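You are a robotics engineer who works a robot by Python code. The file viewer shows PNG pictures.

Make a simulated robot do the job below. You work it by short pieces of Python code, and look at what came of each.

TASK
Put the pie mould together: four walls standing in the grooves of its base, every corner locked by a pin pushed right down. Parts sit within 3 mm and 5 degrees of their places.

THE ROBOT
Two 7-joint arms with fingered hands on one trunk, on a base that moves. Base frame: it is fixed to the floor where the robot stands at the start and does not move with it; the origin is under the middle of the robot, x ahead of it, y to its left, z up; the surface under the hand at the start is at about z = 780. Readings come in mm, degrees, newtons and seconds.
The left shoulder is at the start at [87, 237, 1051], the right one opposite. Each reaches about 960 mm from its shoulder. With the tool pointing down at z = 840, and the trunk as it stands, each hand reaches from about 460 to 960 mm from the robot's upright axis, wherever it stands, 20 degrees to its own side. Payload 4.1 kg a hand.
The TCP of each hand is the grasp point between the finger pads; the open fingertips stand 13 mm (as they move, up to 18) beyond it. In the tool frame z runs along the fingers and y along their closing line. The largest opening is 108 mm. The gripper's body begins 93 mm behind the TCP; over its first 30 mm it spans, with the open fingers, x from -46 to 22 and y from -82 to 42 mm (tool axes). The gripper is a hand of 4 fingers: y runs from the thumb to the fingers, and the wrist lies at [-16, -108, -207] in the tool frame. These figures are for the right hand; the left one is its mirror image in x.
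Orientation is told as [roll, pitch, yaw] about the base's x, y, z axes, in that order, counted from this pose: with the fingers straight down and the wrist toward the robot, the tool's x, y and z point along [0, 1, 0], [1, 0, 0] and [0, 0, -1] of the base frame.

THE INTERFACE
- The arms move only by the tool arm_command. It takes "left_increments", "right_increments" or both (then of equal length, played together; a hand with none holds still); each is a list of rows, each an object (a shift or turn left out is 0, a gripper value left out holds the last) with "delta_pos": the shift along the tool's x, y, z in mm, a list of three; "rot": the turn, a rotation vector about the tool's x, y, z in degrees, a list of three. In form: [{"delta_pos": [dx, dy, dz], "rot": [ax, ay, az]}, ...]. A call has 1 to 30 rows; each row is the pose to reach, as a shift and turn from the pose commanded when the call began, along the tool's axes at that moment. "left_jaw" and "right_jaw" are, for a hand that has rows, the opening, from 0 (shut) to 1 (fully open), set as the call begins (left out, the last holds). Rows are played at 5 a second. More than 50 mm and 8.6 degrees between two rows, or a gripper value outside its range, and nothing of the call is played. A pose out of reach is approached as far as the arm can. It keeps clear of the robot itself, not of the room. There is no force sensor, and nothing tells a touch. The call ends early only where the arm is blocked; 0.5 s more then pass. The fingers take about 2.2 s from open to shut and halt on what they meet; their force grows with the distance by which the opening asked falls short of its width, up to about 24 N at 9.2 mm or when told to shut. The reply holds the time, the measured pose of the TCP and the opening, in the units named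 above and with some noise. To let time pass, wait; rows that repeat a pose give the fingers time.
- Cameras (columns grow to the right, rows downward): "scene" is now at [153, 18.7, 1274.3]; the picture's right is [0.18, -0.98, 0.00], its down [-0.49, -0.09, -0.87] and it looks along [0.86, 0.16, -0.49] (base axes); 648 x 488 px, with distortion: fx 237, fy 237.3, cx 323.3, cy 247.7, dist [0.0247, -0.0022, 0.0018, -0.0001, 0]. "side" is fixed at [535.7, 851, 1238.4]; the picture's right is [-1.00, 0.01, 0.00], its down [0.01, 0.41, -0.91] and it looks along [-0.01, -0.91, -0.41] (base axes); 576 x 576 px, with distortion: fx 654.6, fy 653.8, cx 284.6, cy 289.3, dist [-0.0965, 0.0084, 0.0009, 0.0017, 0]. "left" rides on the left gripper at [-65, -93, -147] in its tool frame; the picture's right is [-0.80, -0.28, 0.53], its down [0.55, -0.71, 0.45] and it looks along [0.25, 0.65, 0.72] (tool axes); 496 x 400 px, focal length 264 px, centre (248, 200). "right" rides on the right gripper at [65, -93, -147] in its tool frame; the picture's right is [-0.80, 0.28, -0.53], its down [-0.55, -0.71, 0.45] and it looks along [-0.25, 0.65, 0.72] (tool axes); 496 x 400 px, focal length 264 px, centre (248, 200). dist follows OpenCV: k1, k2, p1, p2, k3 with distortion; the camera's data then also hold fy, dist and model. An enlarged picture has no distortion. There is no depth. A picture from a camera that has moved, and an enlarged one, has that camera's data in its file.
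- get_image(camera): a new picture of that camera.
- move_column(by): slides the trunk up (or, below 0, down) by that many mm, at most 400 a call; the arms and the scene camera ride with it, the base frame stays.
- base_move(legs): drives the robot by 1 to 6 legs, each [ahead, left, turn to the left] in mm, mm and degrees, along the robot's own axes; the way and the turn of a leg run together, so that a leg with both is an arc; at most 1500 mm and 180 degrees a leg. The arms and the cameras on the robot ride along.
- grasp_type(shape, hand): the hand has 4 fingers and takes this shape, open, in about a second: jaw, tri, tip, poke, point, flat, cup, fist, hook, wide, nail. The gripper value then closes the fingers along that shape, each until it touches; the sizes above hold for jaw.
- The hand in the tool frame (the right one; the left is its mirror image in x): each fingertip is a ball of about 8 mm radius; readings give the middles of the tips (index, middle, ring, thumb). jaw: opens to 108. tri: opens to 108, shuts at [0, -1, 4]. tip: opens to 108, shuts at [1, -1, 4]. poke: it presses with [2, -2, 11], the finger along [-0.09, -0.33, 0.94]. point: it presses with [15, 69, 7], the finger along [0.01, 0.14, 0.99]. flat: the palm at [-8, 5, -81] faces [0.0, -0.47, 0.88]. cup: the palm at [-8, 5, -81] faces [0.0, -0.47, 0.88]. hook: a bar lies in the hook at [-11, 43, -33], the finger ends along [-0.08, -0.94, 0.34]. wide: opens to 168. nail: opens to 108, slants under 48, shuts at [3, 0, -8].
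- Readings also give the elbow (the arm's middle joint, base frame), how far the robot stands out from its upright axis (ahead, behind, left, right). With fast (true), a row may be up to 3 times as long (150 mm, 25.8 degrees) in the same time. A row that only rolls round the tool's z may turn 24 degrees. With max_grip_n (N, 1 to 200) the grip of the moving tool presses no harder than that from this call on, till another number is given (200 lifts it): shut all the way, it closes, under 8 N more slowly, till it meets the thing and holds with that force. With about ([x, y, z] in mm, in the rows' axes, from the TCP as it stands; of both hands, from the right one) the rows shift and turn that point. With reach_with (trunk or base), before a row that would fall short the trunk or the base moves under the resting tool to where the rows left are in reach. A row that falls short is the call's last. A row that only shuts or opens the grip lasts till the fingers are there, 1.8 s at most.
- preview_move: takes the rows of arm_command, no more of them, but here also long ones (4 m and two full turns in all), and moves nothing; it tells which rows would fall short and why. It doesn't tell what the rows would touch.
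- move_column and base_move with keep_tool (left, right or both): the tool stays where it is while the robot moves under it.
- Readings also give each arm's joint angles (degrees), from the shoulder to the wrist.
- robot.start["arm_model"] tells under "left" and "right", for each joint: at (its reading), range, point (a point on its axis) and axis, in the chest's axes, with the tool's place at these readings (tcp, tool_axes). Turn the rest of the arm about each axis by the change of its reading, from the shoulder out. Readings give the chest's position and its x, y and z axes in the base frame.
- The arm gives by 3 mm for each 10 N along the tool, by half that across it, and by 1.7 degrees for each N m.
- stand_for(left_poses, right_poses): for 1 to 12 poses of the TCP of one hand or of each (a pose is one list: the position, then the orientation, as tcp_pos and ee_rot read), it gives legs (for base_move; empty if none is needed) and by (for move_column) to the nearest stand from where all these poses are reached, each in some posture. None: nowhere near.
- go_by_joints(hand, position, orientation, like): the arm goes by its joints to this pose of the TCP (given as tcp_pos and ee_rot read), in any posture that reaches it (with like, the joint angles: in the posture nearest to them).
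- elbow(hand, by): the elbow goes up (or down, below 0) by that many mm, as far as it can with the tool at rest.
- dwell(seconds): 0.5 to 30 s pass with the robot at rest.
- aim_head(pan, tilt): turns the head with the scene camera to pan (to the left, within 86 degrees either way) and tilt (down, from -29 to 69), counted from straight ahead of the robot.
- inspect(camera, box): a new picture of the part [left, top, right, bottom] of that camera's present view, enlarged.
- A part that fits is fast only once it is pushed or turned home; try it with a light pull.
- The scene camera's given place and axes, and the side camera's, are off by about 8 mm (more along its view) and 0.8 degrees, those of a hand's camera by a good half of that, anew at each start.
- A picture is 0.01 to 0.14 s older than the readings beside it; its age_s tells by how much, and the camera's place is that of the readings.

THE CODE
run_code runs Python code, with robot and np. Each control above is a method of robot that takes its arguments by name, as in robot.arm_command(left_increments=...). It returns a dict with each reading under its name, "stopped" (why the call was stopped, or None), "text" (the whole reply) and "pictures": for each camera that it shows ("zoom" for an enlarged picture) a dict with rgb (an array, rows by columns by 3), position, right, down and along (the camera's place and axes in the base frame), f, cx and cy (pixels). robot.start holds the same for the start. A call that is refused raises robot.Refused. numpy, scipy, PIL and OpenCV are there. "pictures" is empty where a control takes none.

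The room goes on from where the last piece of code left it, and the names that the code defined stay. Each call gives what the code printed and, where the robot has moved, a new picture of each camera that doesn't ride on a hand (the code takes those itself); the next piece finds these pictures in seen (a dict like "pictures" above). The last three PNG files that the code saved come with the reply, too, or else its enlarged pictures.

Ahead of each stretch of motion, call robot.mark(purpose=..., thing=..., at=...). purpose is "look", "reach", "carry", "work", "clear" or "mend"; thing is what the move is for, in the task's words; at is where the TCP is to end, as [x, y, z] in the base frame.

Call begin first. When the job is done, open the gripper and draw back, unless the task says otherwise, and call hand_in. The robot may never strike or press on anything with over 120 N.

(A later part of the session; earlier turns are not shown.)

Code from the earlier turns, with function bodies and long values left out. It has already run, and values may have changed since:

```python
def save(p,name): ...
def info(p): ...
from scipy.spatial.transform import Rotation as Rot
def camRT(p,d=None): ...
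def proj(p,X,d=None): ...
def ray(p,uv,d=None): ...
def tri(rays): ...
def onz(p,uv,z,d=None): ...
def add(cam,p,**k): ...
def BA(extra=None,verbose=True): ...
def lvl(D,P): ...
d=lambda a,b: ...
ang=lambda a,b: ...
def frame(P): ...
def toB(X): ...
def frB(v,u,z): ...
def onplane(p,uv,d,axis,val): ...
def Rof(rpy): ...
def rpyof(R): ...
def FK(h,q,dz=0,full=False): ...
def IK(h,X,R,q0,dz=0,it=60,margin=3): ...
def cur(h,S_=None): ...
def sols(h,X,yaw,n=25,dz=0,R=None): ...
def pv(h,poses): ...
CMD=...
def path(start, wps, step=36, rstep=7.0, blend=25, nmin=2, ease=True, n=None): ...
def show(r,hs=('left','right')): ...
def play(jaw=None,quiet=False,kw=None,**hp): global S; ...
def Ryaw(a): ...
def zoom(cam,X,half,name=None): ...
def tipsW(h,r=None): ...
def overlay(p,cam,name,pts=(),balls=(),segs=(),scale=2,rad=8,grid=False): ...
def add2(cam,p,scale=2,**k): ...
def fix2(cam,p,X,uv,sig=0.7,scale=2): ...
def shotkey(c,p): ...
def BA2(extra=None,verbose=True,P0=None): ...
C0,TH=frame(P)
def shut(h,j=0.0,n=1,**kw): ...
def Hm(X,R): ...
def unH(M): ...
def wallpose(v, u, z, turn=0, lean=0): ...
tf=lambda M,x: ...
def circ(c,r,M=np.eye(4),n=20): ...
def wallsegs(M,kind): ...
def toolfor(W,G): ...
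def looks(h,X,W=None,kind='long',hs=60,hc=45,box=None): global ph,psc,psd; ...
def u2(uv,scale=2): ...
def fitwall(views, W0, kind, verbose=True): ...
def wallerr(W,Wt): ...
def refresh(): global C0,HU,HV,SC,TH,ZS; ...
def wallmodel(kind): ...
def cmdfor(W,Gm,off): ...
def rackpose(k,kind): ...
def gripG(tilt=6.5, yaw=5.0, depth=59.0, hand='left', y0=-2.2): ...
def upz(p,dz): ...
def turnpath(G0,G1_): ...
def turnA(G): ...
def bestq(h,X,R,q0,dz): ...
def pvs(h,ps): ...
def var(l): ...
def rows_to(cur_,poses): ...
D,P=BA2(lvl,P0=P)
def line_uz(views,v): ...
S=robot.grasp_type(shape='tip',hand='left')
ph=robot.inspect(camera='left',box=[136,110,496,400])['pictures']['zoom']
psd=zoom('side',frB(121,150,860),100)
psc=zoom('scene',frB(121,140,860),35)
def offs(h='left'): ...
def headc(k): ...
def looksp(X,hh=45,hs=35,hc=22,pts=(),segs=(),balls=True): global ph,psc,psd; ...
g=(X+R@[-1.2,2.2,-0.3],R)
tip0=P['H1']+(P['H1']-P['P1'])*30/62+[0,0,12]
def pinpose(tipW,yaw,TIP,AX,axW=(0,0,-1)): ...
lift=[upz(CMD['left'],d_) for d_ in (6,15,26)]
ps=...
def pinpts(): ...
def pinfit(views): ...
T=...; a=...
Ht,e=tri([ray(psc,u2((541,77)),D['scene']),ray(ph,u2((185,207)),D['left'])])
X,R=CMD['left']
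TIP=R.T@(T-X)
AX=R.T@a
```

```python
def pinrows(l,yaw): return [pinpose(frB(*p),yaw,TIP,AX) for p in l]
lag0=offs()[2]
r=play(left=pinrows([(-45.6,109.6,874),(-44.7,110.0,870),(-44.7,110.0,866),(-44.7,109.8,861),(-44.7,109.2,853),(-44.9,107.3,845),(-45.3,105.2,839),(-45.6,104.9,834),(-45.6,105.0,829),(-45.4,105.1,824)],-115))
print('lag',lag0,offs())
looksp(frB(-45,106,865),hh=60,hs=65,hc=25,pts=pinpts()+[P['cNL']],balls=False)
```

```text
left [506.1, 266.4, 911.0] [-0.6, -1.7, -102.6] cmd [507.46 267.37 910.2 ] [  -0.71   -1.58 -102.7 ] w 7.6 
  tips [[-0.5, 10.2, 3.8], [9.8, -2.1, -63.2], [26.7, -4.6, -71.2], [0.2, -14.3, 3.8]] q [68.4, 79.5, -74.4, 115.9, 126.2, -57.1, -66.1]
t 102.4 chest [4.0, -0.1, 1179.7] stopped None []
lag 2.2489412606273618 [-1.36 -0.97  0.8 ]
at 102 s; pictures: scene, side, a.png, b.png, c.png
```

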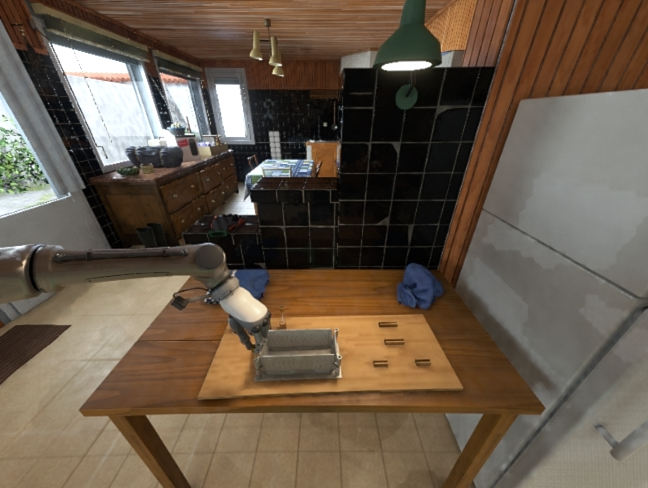

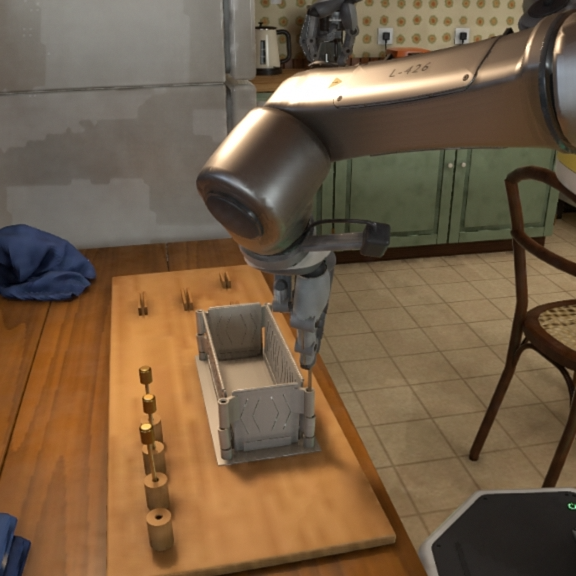

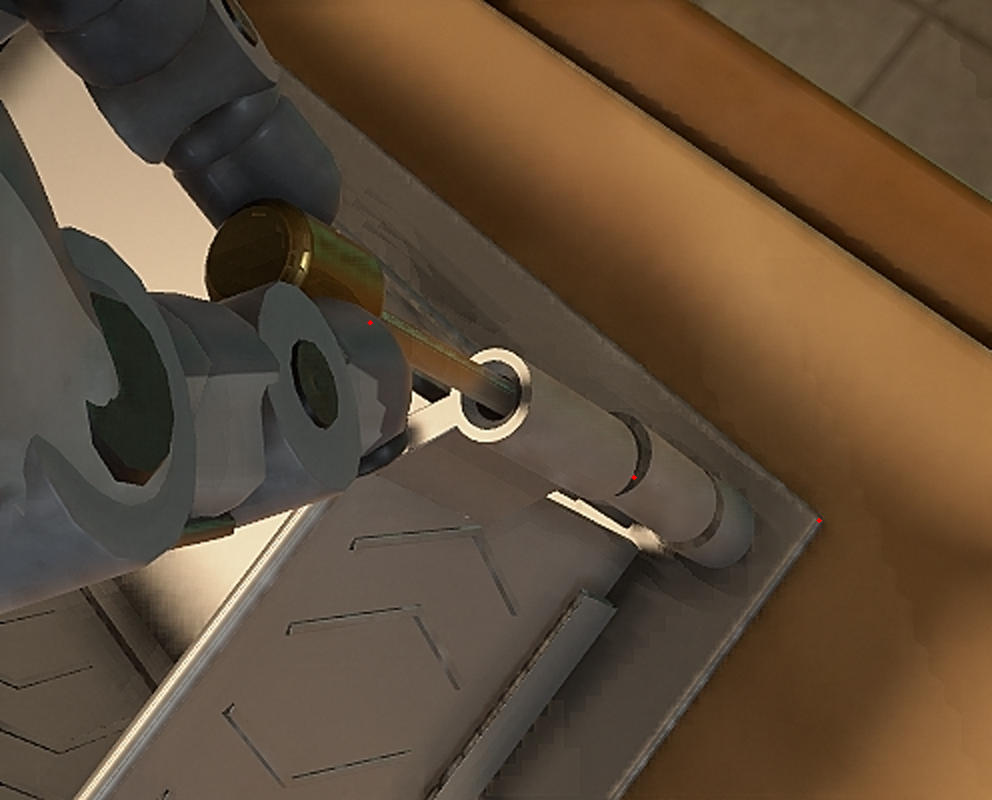

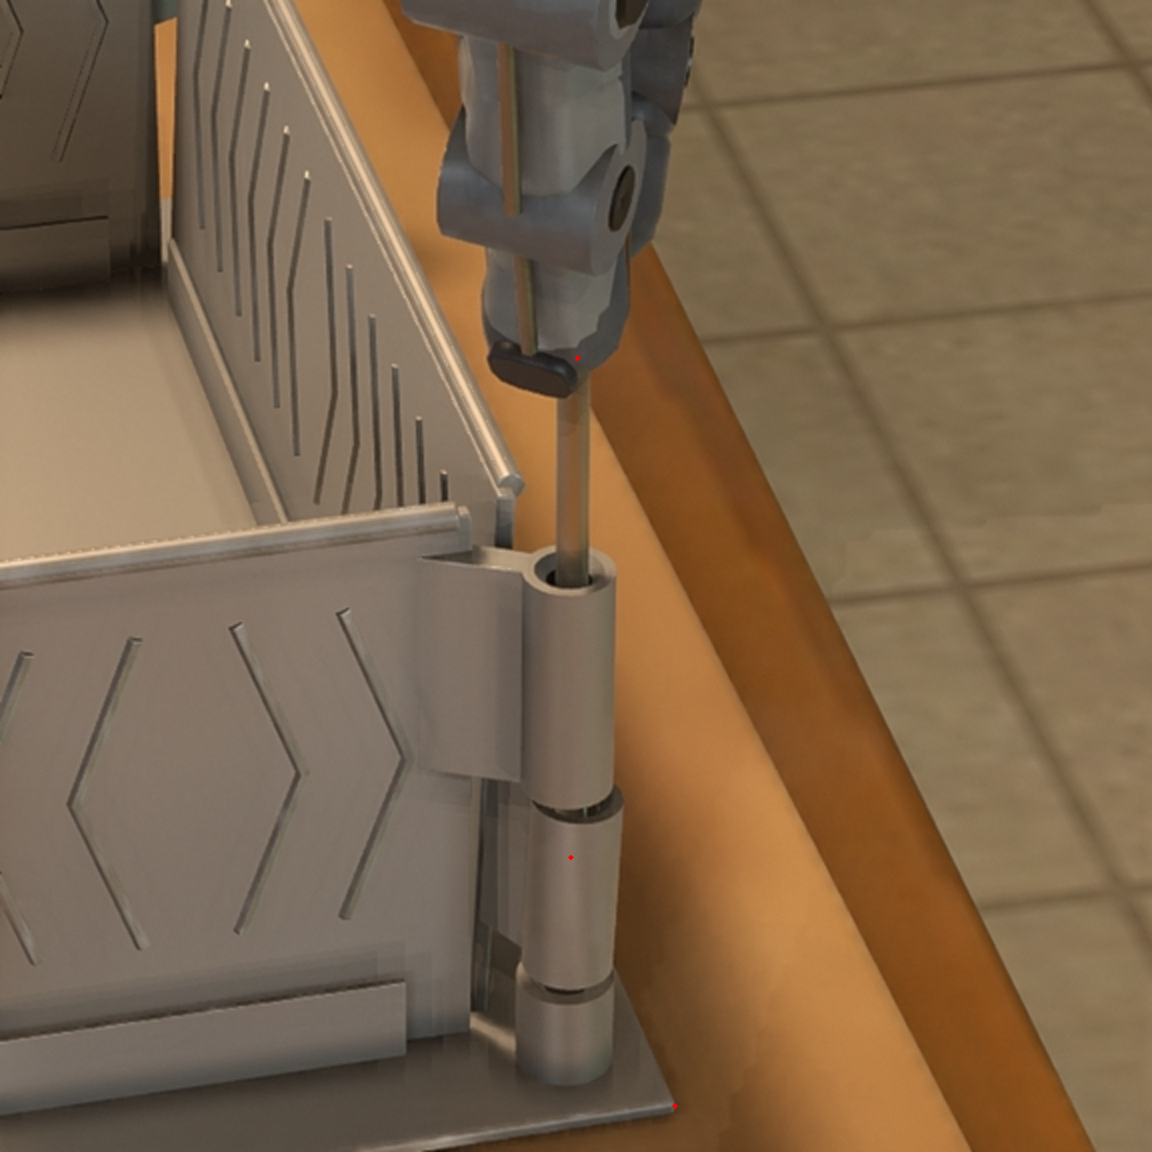

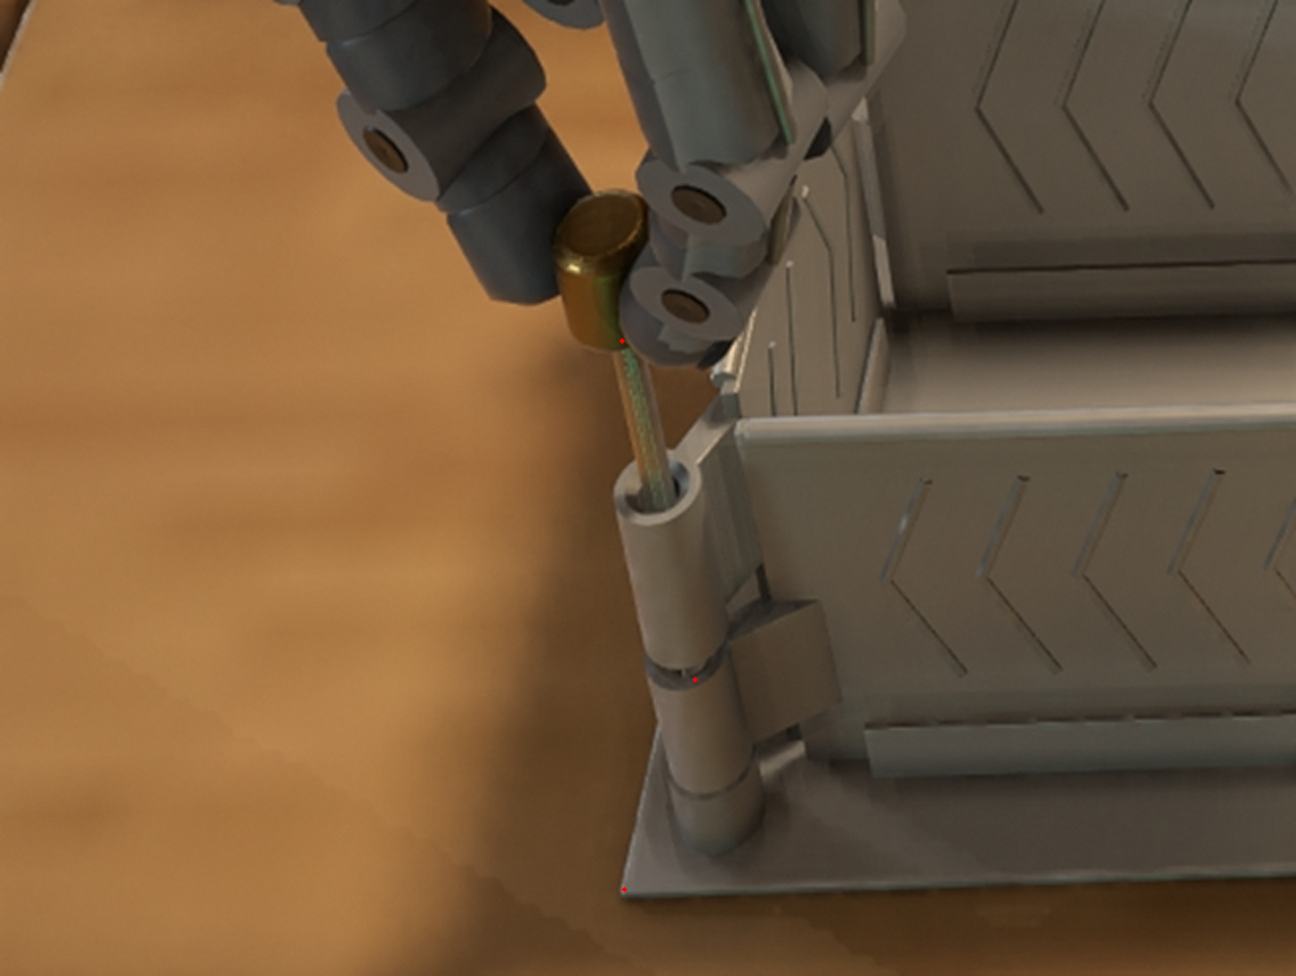

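```python
robot.mark(purpose='work',thing='first pin',at=list(pinrows([(-45.1,105.1,793)],-115)[0][0]))
r=play(left=pinrows([(-45.2,105.0,818),(-45.1,105.0,811),(-45.1,105.0,805),(-45.1,105.0,800),(-45.1,105.0,796),(-45.1,105.0,792.5)],-115))
print('lag',offs())
looksp(frB(-45,106,855),hh=60,hs=65,hc=25,pts=pinpts()+[P['cNL']],balls=False)
```

```text
left [506.4, 266.7, 880.3] [-0.5, -1.7, -102.6] cmd [507.77 267.33 878.7 ] [  -0.71   -1.58 -102.7 ] w 8.5 
  tips [[-0.5, 10.2, 3.8], [9.8, -2.1, -63.2], [26.7, -4.6, -71.2], [0.2, -14.3, 3.8]] q [65.7, 77.7, -75.2, 114.8, 124.0, -55.2, -67.3]
t 104.1 chest [3.5, -0.5, 1179.8] stopped None []
lag [-1.37 -0.63  1.6 ]
at 104 s; pictures: scene, side, a.png, b.png, c.png
```

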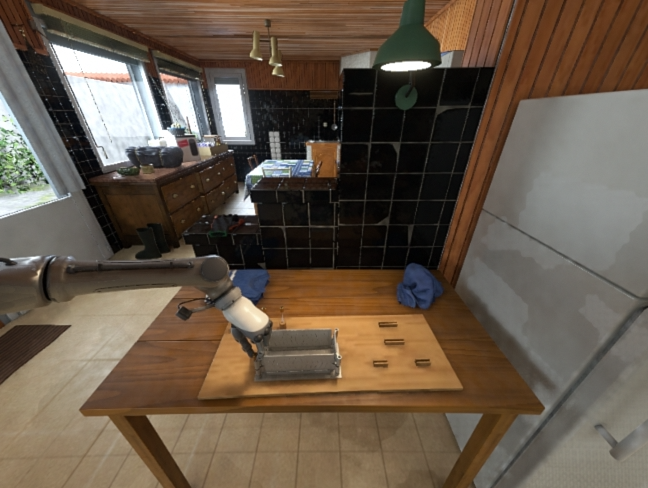

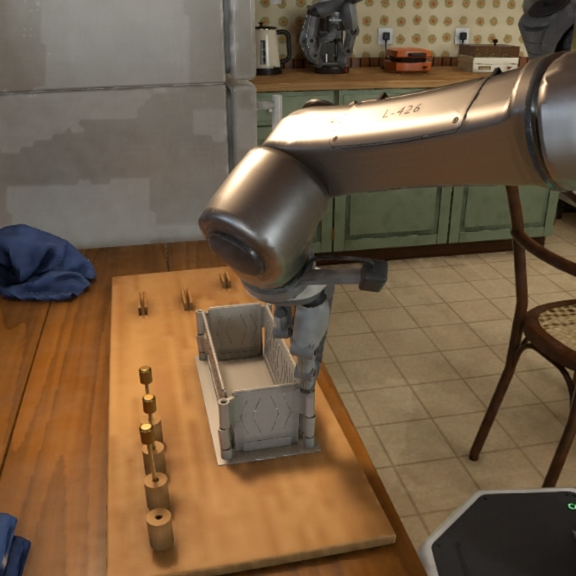

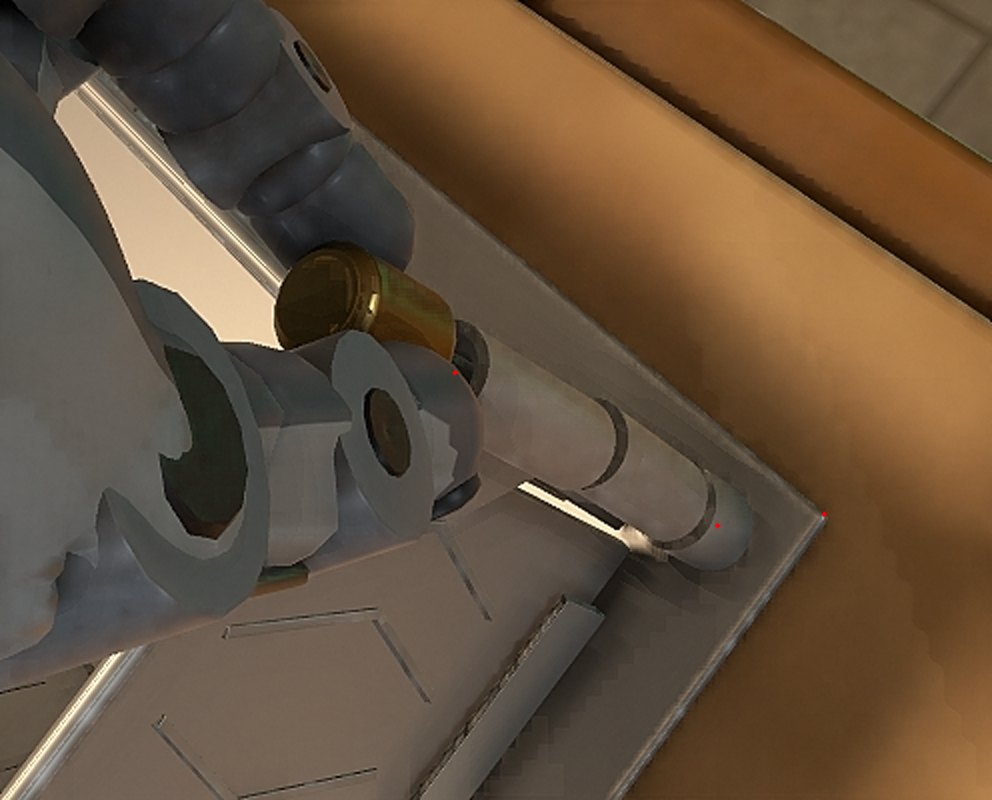

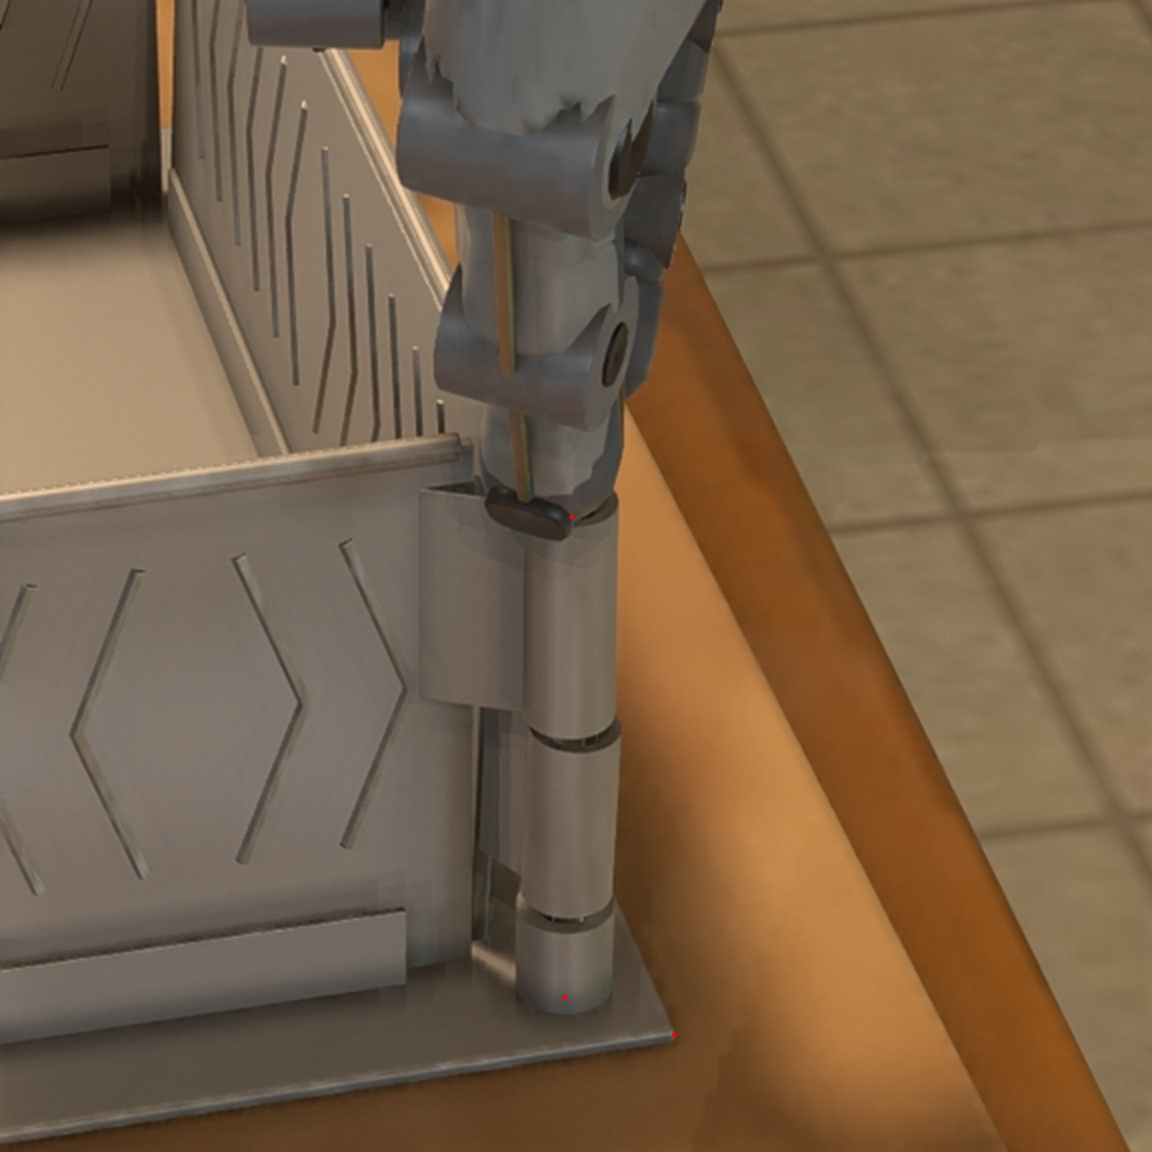

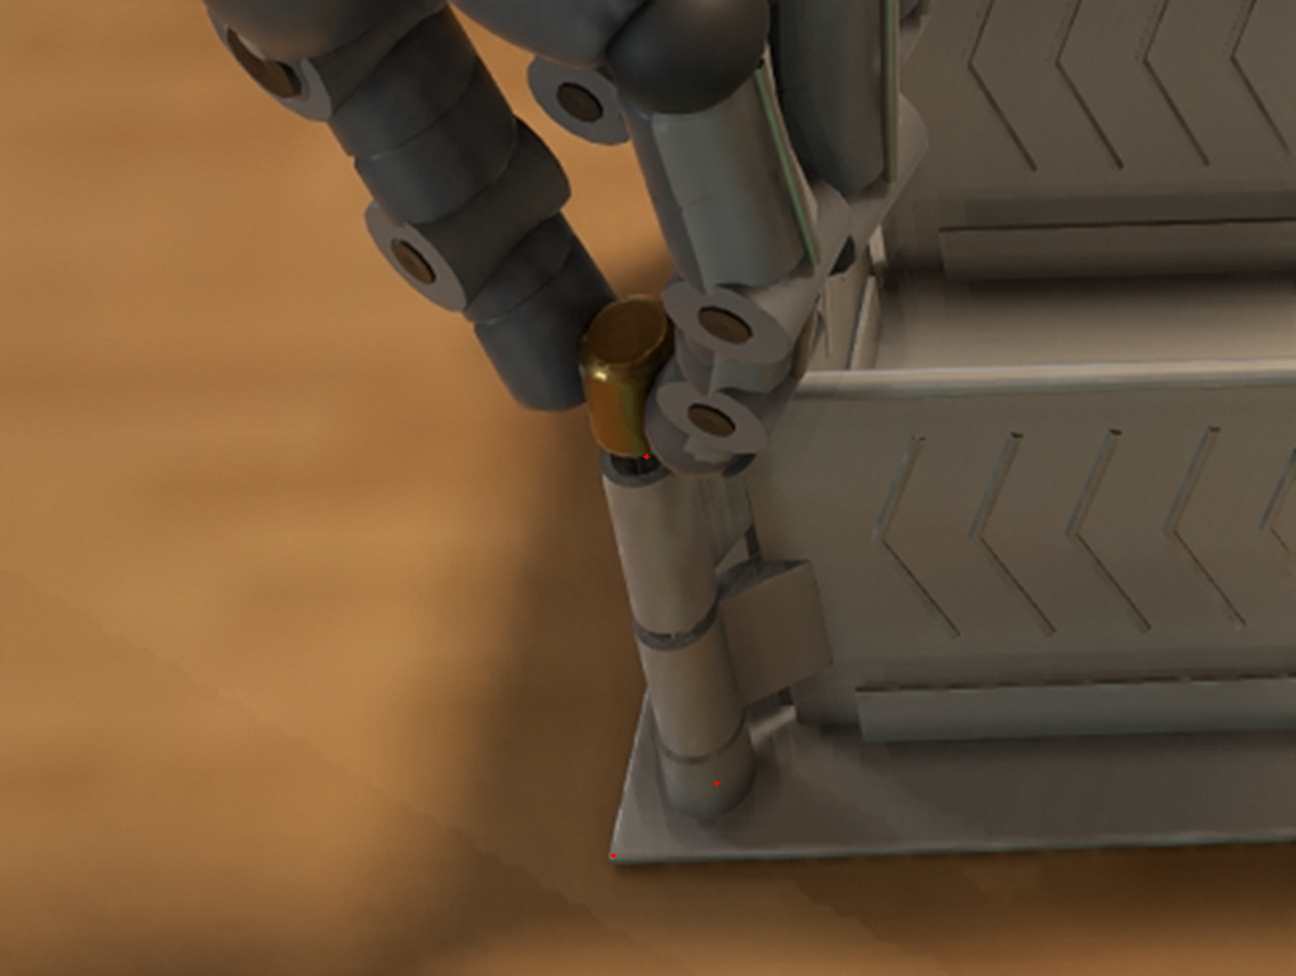

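```python
Ht,e=tri([ray(psc,u2((632,328)),D['scene']),ray(ph,u2((314,295)),D['left'])]); print(toB(Ht),e)
r=play(left=pinrows([(-45.1,105.0,790.3),(-45.1,105.0,788.3)],-115))
print('lag',offs())
looksp(frB(-45,106,855),hh=60,hs=65,hc=25,pts=[Ht,P['cNL']],balls=False)
```

```text
[-44.44 103.48 887.17] [0.07411640034025993, 0.07411640034021189]
left [506.4, 265.2, 879.4] [-0.4, -1.8, -102.7] cmd [507.77 267.33 874.5 ] [  -0.71   -1.58 -102.7 ] w 9.1 
  tips [[-1.5, 9.2, 4.0], [9.8, -2.1, -63.2], [26.7, -4.6, -71.2], [0.2, -14.3, 3.8]] q [65.4, 77.5, -75.1, 114.6, 123.8, -55.1, -67.4]
t 105.0 chest [1.9, -1.7, 1180.3] stopped None []
lag [-1.37 -2.13  4.9 ]
at 105 s; pictures: scene, side, a.png, b.png, c.png
```

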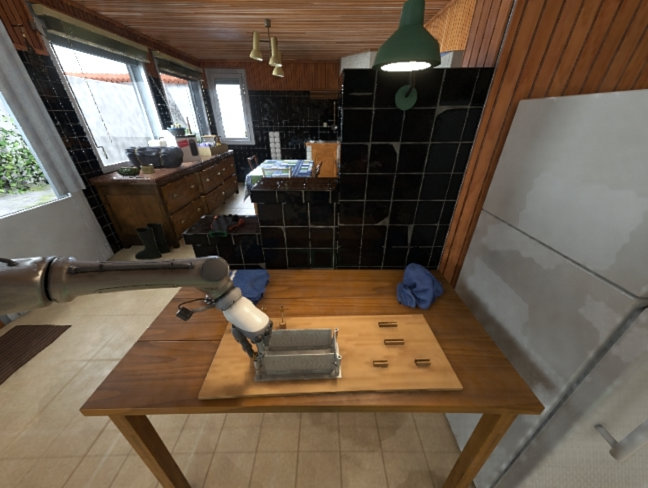

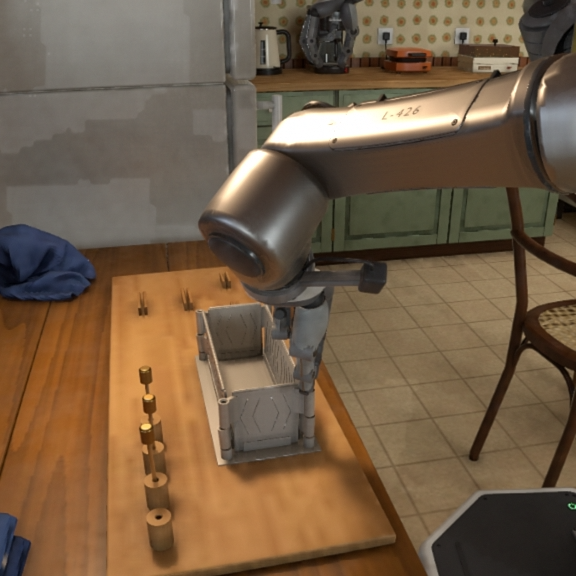

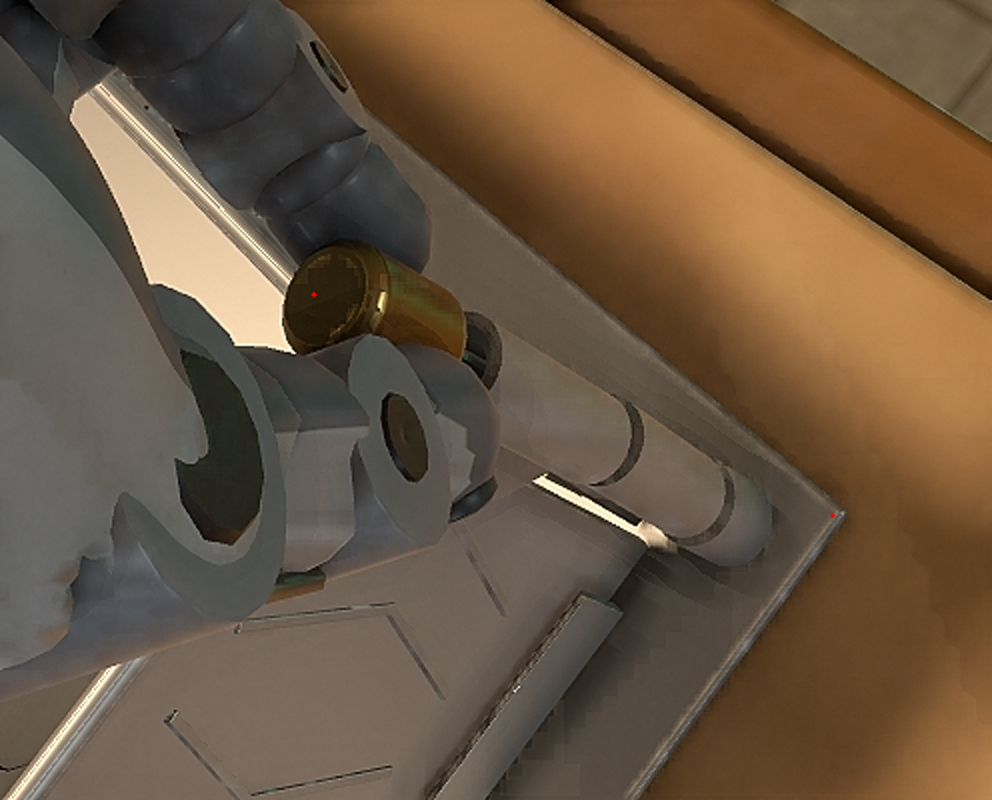

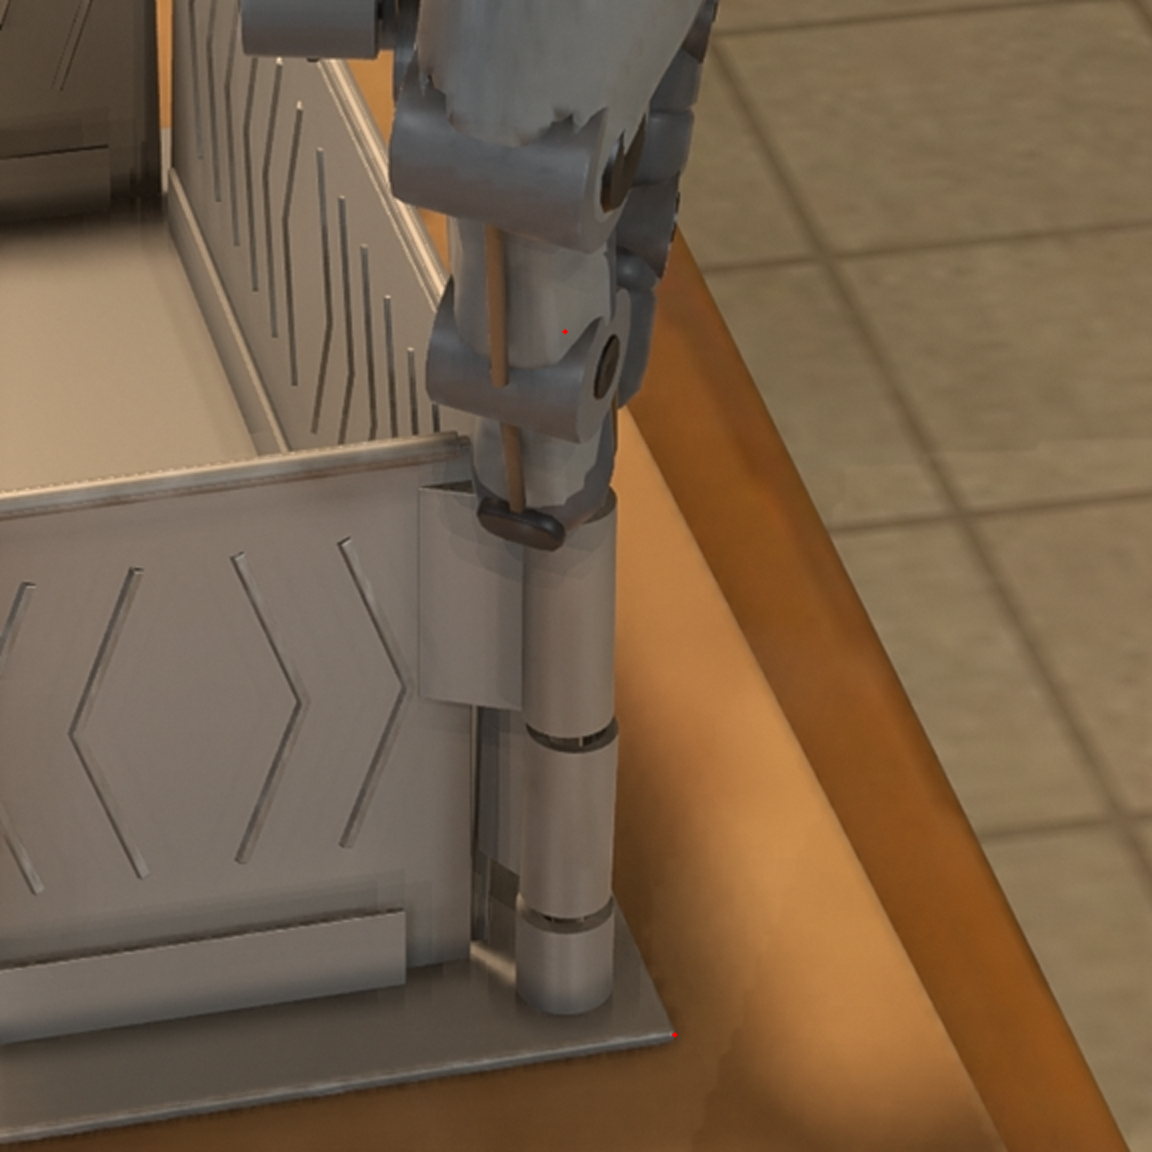

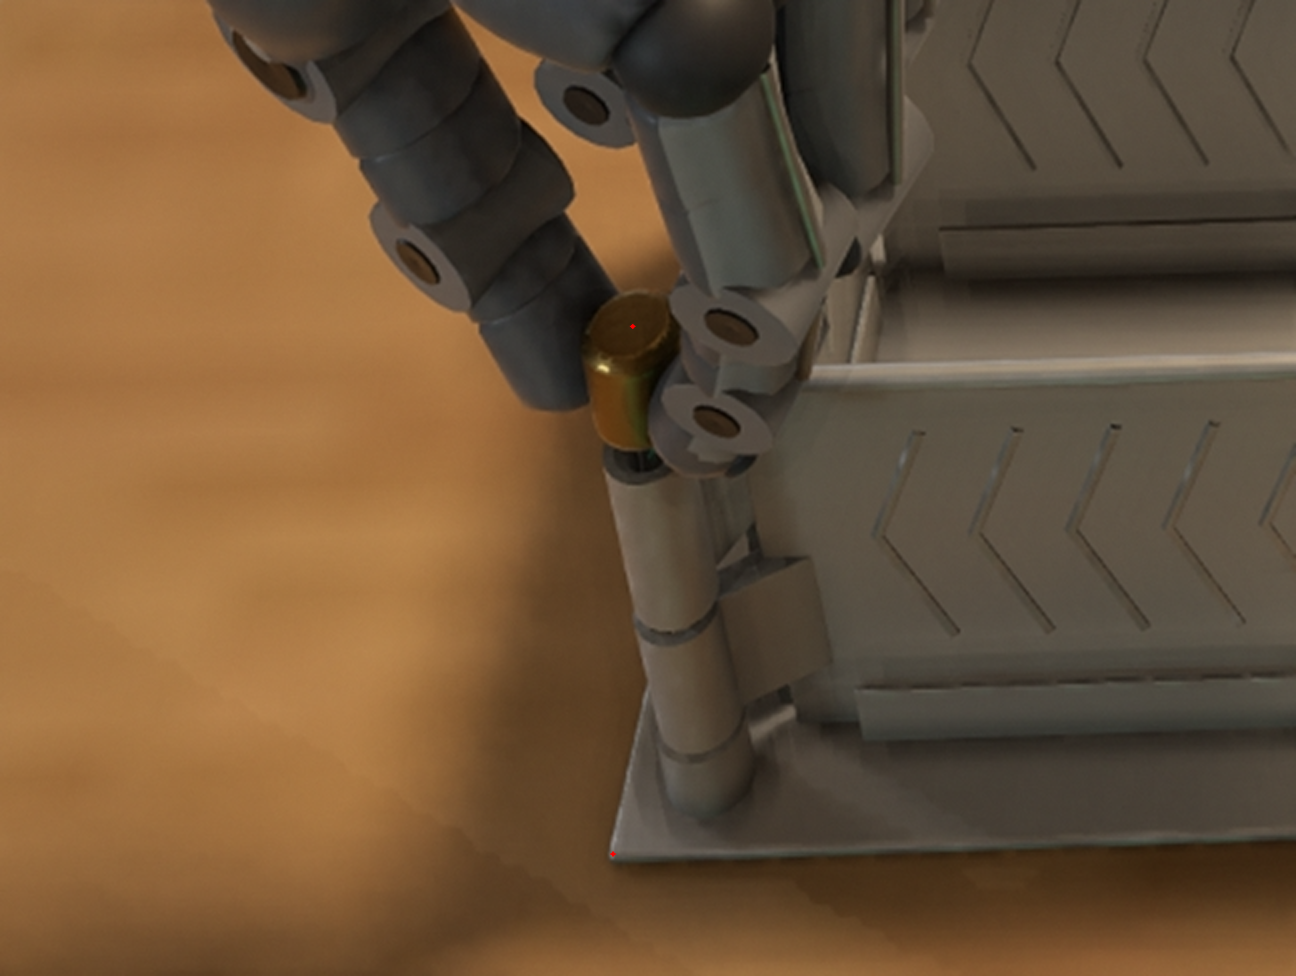

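```python
OFF=np.array([-1.0,-0.6,1.6]); GP=np.array([-0.7,-2.2,3.3])
def release_and_reach(k,yaw,prev,nm,zt=912):
    c=CMD['left']; top=(np.array([c[0][0],c[0][1],zt]),c[1])
    robot.mark(purpose='clear',thing=prev,at=list(top[0]))
    play(left=[upz(c,2.5)]*3,jaw={'left':0.26})
    R=Ryaw(yaw); g=(headc(k)-R@GP-OFF,R)
    robot.mark(purpose='reach',thing=nm,at=list(g[0]+OFF))
    ps=path(CMD['left'],[top,(np.array([g[0][0],g[0][1],zt+4]),R),g],step=26,rstep=7.5,blend=12)
    print(len(ps),pvs('left',ps)); play(left=ps)
    X,R=cur('left'); print('head in tool',R.T@(headc(k)-X))
    looksp(headc(k),pts=[P['P%d'%k],headc(k)],hs=48)
release_and_reach(2,-65,'first pin','second pin')
```

```text
left [506.7, 266.1, 878.2] [-0.6, -1.7, -102.7] cmd [507.77 267.33 877.  ] [  -0.71   -1.58 -102.7 ] w 25.4 
  tips [[0.4, 20.1, 3.6], [8.7, -4.9, -59.0], [27.1, -6.8, -67.4], [0.4, -22.5, 3.0]] q [65.3, 77.6, -75.2, 114.8, 123.7, -55.0, -67.4]
t 106.1 chest [3.1, -0.3, 1181.2] stopped None []
12 every row is in reach
left [661.5, 358.6, 883.0] [0.3, 0.0, -52.7] cmd [661.26 358.53 879.18] [  0.     0.   -52.71] w 29.2 
  tips [[-0.2, 22.3, 3.8], [9.0, -3.7, -50.6], [26.7, -9.1, -60.1], [0.4, -22.5, 3.0]] q [69.9, 76.2, -83.2, 97.8, 109.5, -35.9, -28.0]
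t 109.0 chest [2.5, -0.4, 1181.4] stopped None []
head in tool [-2.12 -2.42  5.51]
at 109 s; pictures: scene, side, a.png, b.png, c.png
```

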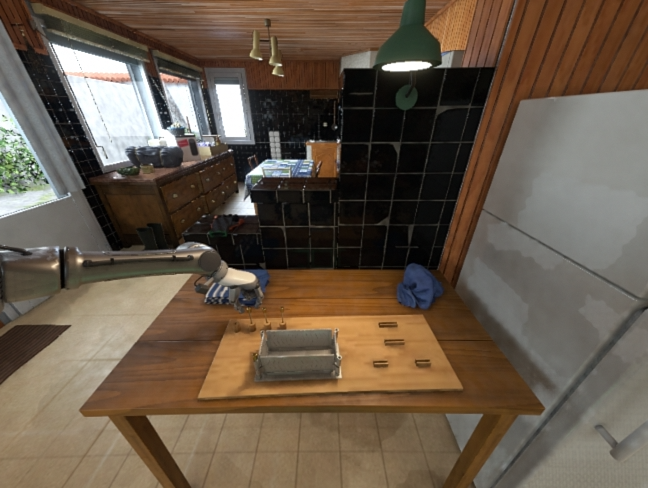

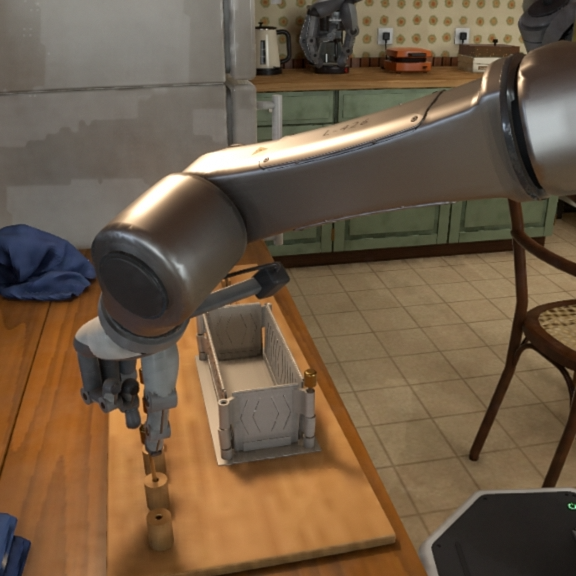

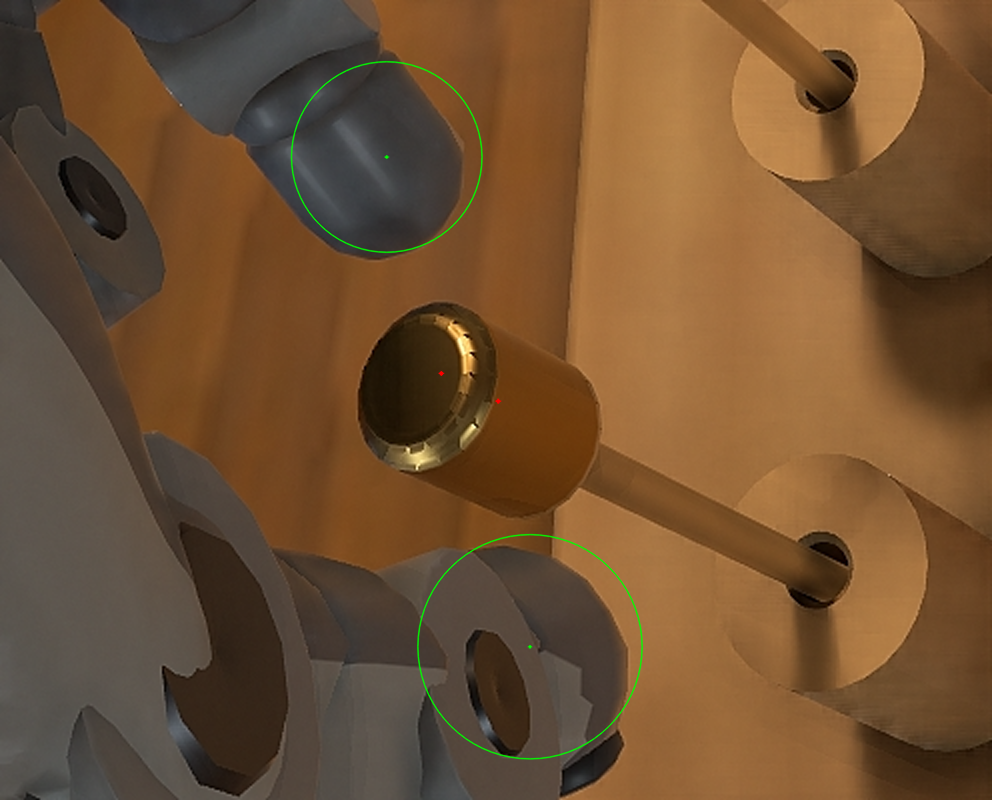

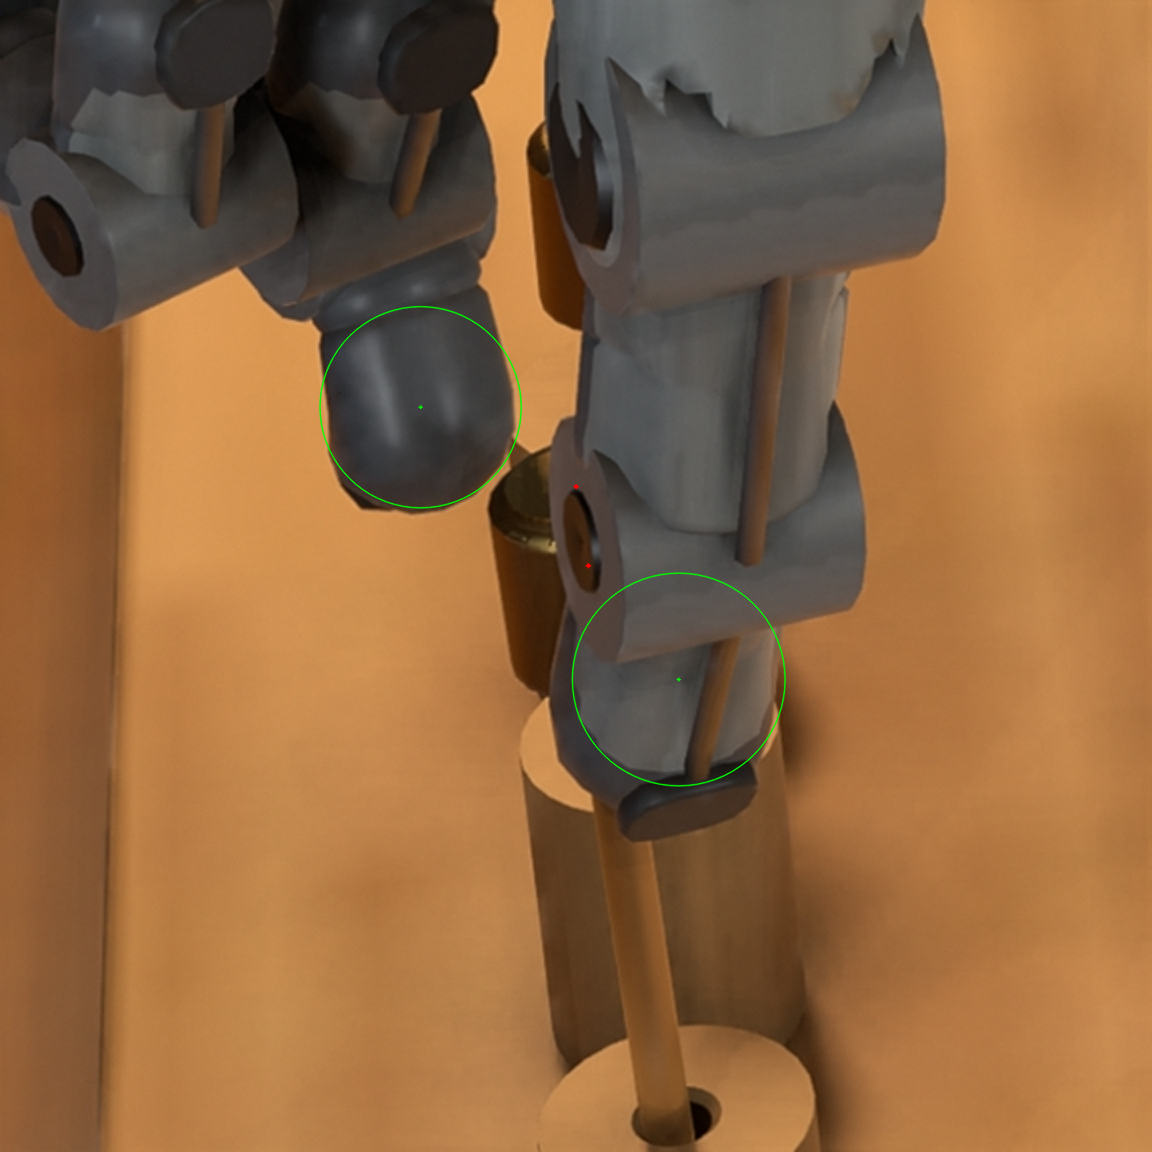

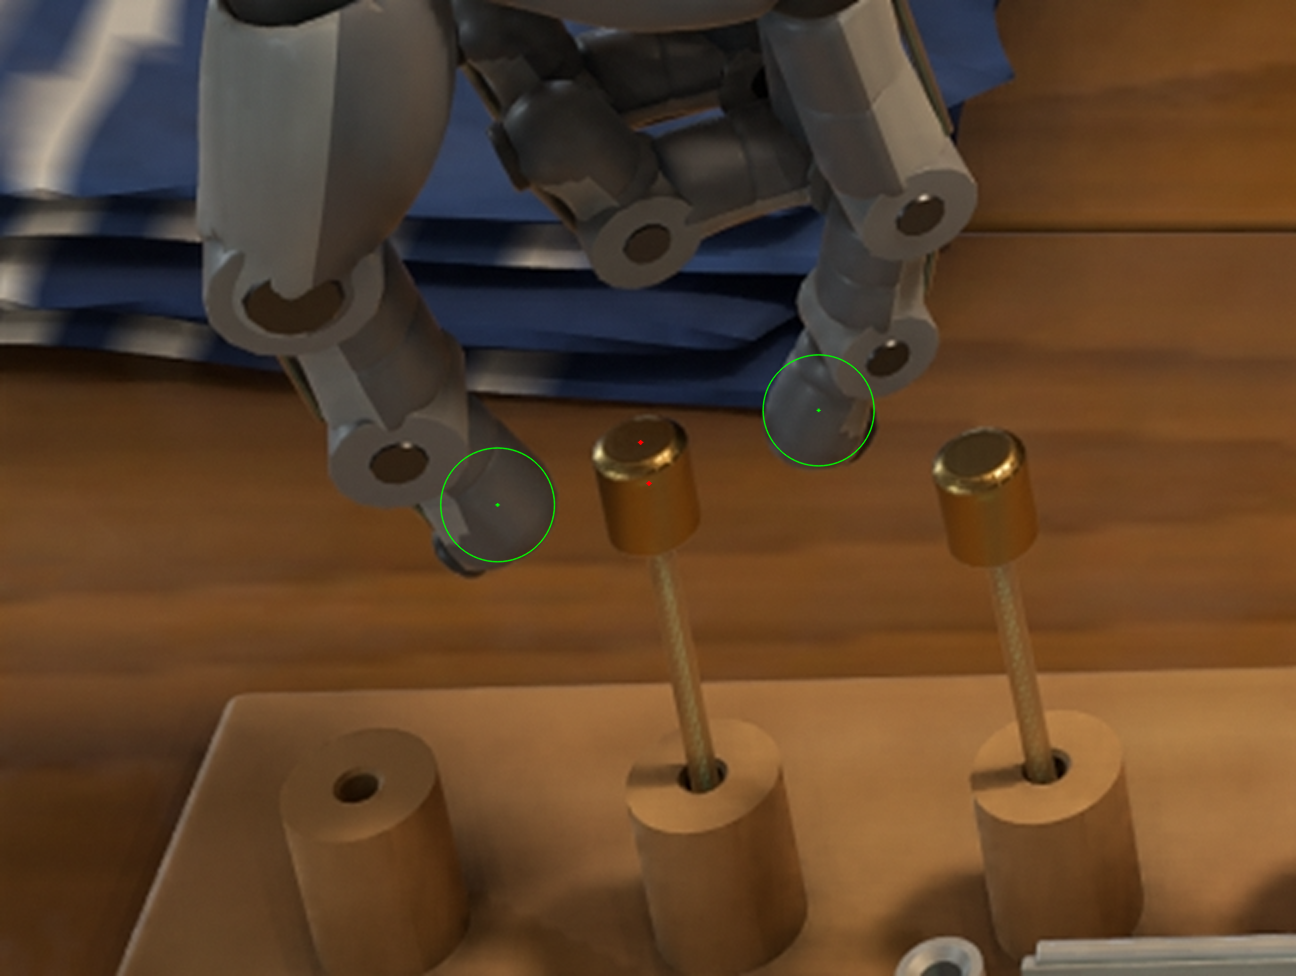

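```python
def pick_and_hover(k,shift,yaw,hole,nm,via=None):
    global TIP,AX
    X,R=CMD['left']; g=(X+R@np.array(shift,float),R)
    play(left=[g]*6,jaw={'left':0.0},kw=dict(max_grip_n=10))
    if S['left_width']<4 or S['left_width']>14: raise RuntimeError('grip width %s'%S['left_width'])
    Pk,Hk=P['P%d'%k],P['H%d'%k]; tip0=Hk+(Hk-Pk)*np.array([0.25,0.25,0.487])
    TIP=R.T@(tip0-g[0]); AX=R.T@(tip0-Pk); AX/=np.linalg.norm(AX)
    robot.mark(purpose='carry',thing=nm,at=list(pinpose(frB(hole[0],hole[1],794),yaw,TIP,AX)[0]))
    lift=[upz(g,d_) for d_ in (4,12,24,38)]
    wp=[upz(g,62)]+[pinpose(frB(*v),yaw,TIP,AX) for v in (via or [])]+[pinpose(frB(hole[0],hole[1],887),yaw,TIP,AX),pinpose(frB(hole[0],hole[1],875),yaw,TIP,AX)]
    ps=lift+path(lift[-1],wp,step=26,blend=10); print(len(ps),pvs('left',ps)); play(left=ps)
    looksp(frB(hole[0],hole[1],895),hh=60,hs=60,hc=25,pts=pinpts(),balls=False)
pick_and_hover(2,[-0.8,0,1.2],-65,(45.3,105.8),'second pin',via=[(80,135,886)])
```

```text
left [661.4, 356.5, 878.0] [0.4, 0.0, -52.7] cmd [660.63 358.05 877.98] [  0.     0.   -52.71] w 8.2 
  tips [[-1.4, 11.7, 4.2], [9.4, -4.4, -55.7], [27.1, -7.3, -64.0], [-1.2, -12.4, 3.3]] q [69.7, 76.2, -83.3, 98.0, 109.2, -35.6, -27.8]
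t 110.7 chest [2.7, -0.4, 1181.4] stopped None []
12 every row is in reach
left [597.5, 287.1, 962.0] [1.7, -0.3, -52.5] cmd [597.14 287.89 960.54] [  1.71  -0.21 -52.71] w 6.7 
  tips [[-1.4, 11.7, 4.2], [8.8, -2.3, -62.9], [26.5, -3.7, -70.4], [-1.3, -11.4, 3.5]] q [77.4, 84.6, -85.4, 121.3, 90.7, -35.2, 0.2]
t 113.6 chest [2.4, -0.6, 1181.0] stopped None []
at 114 s; pictures: scene, side, a.png, b.png, c.png
```

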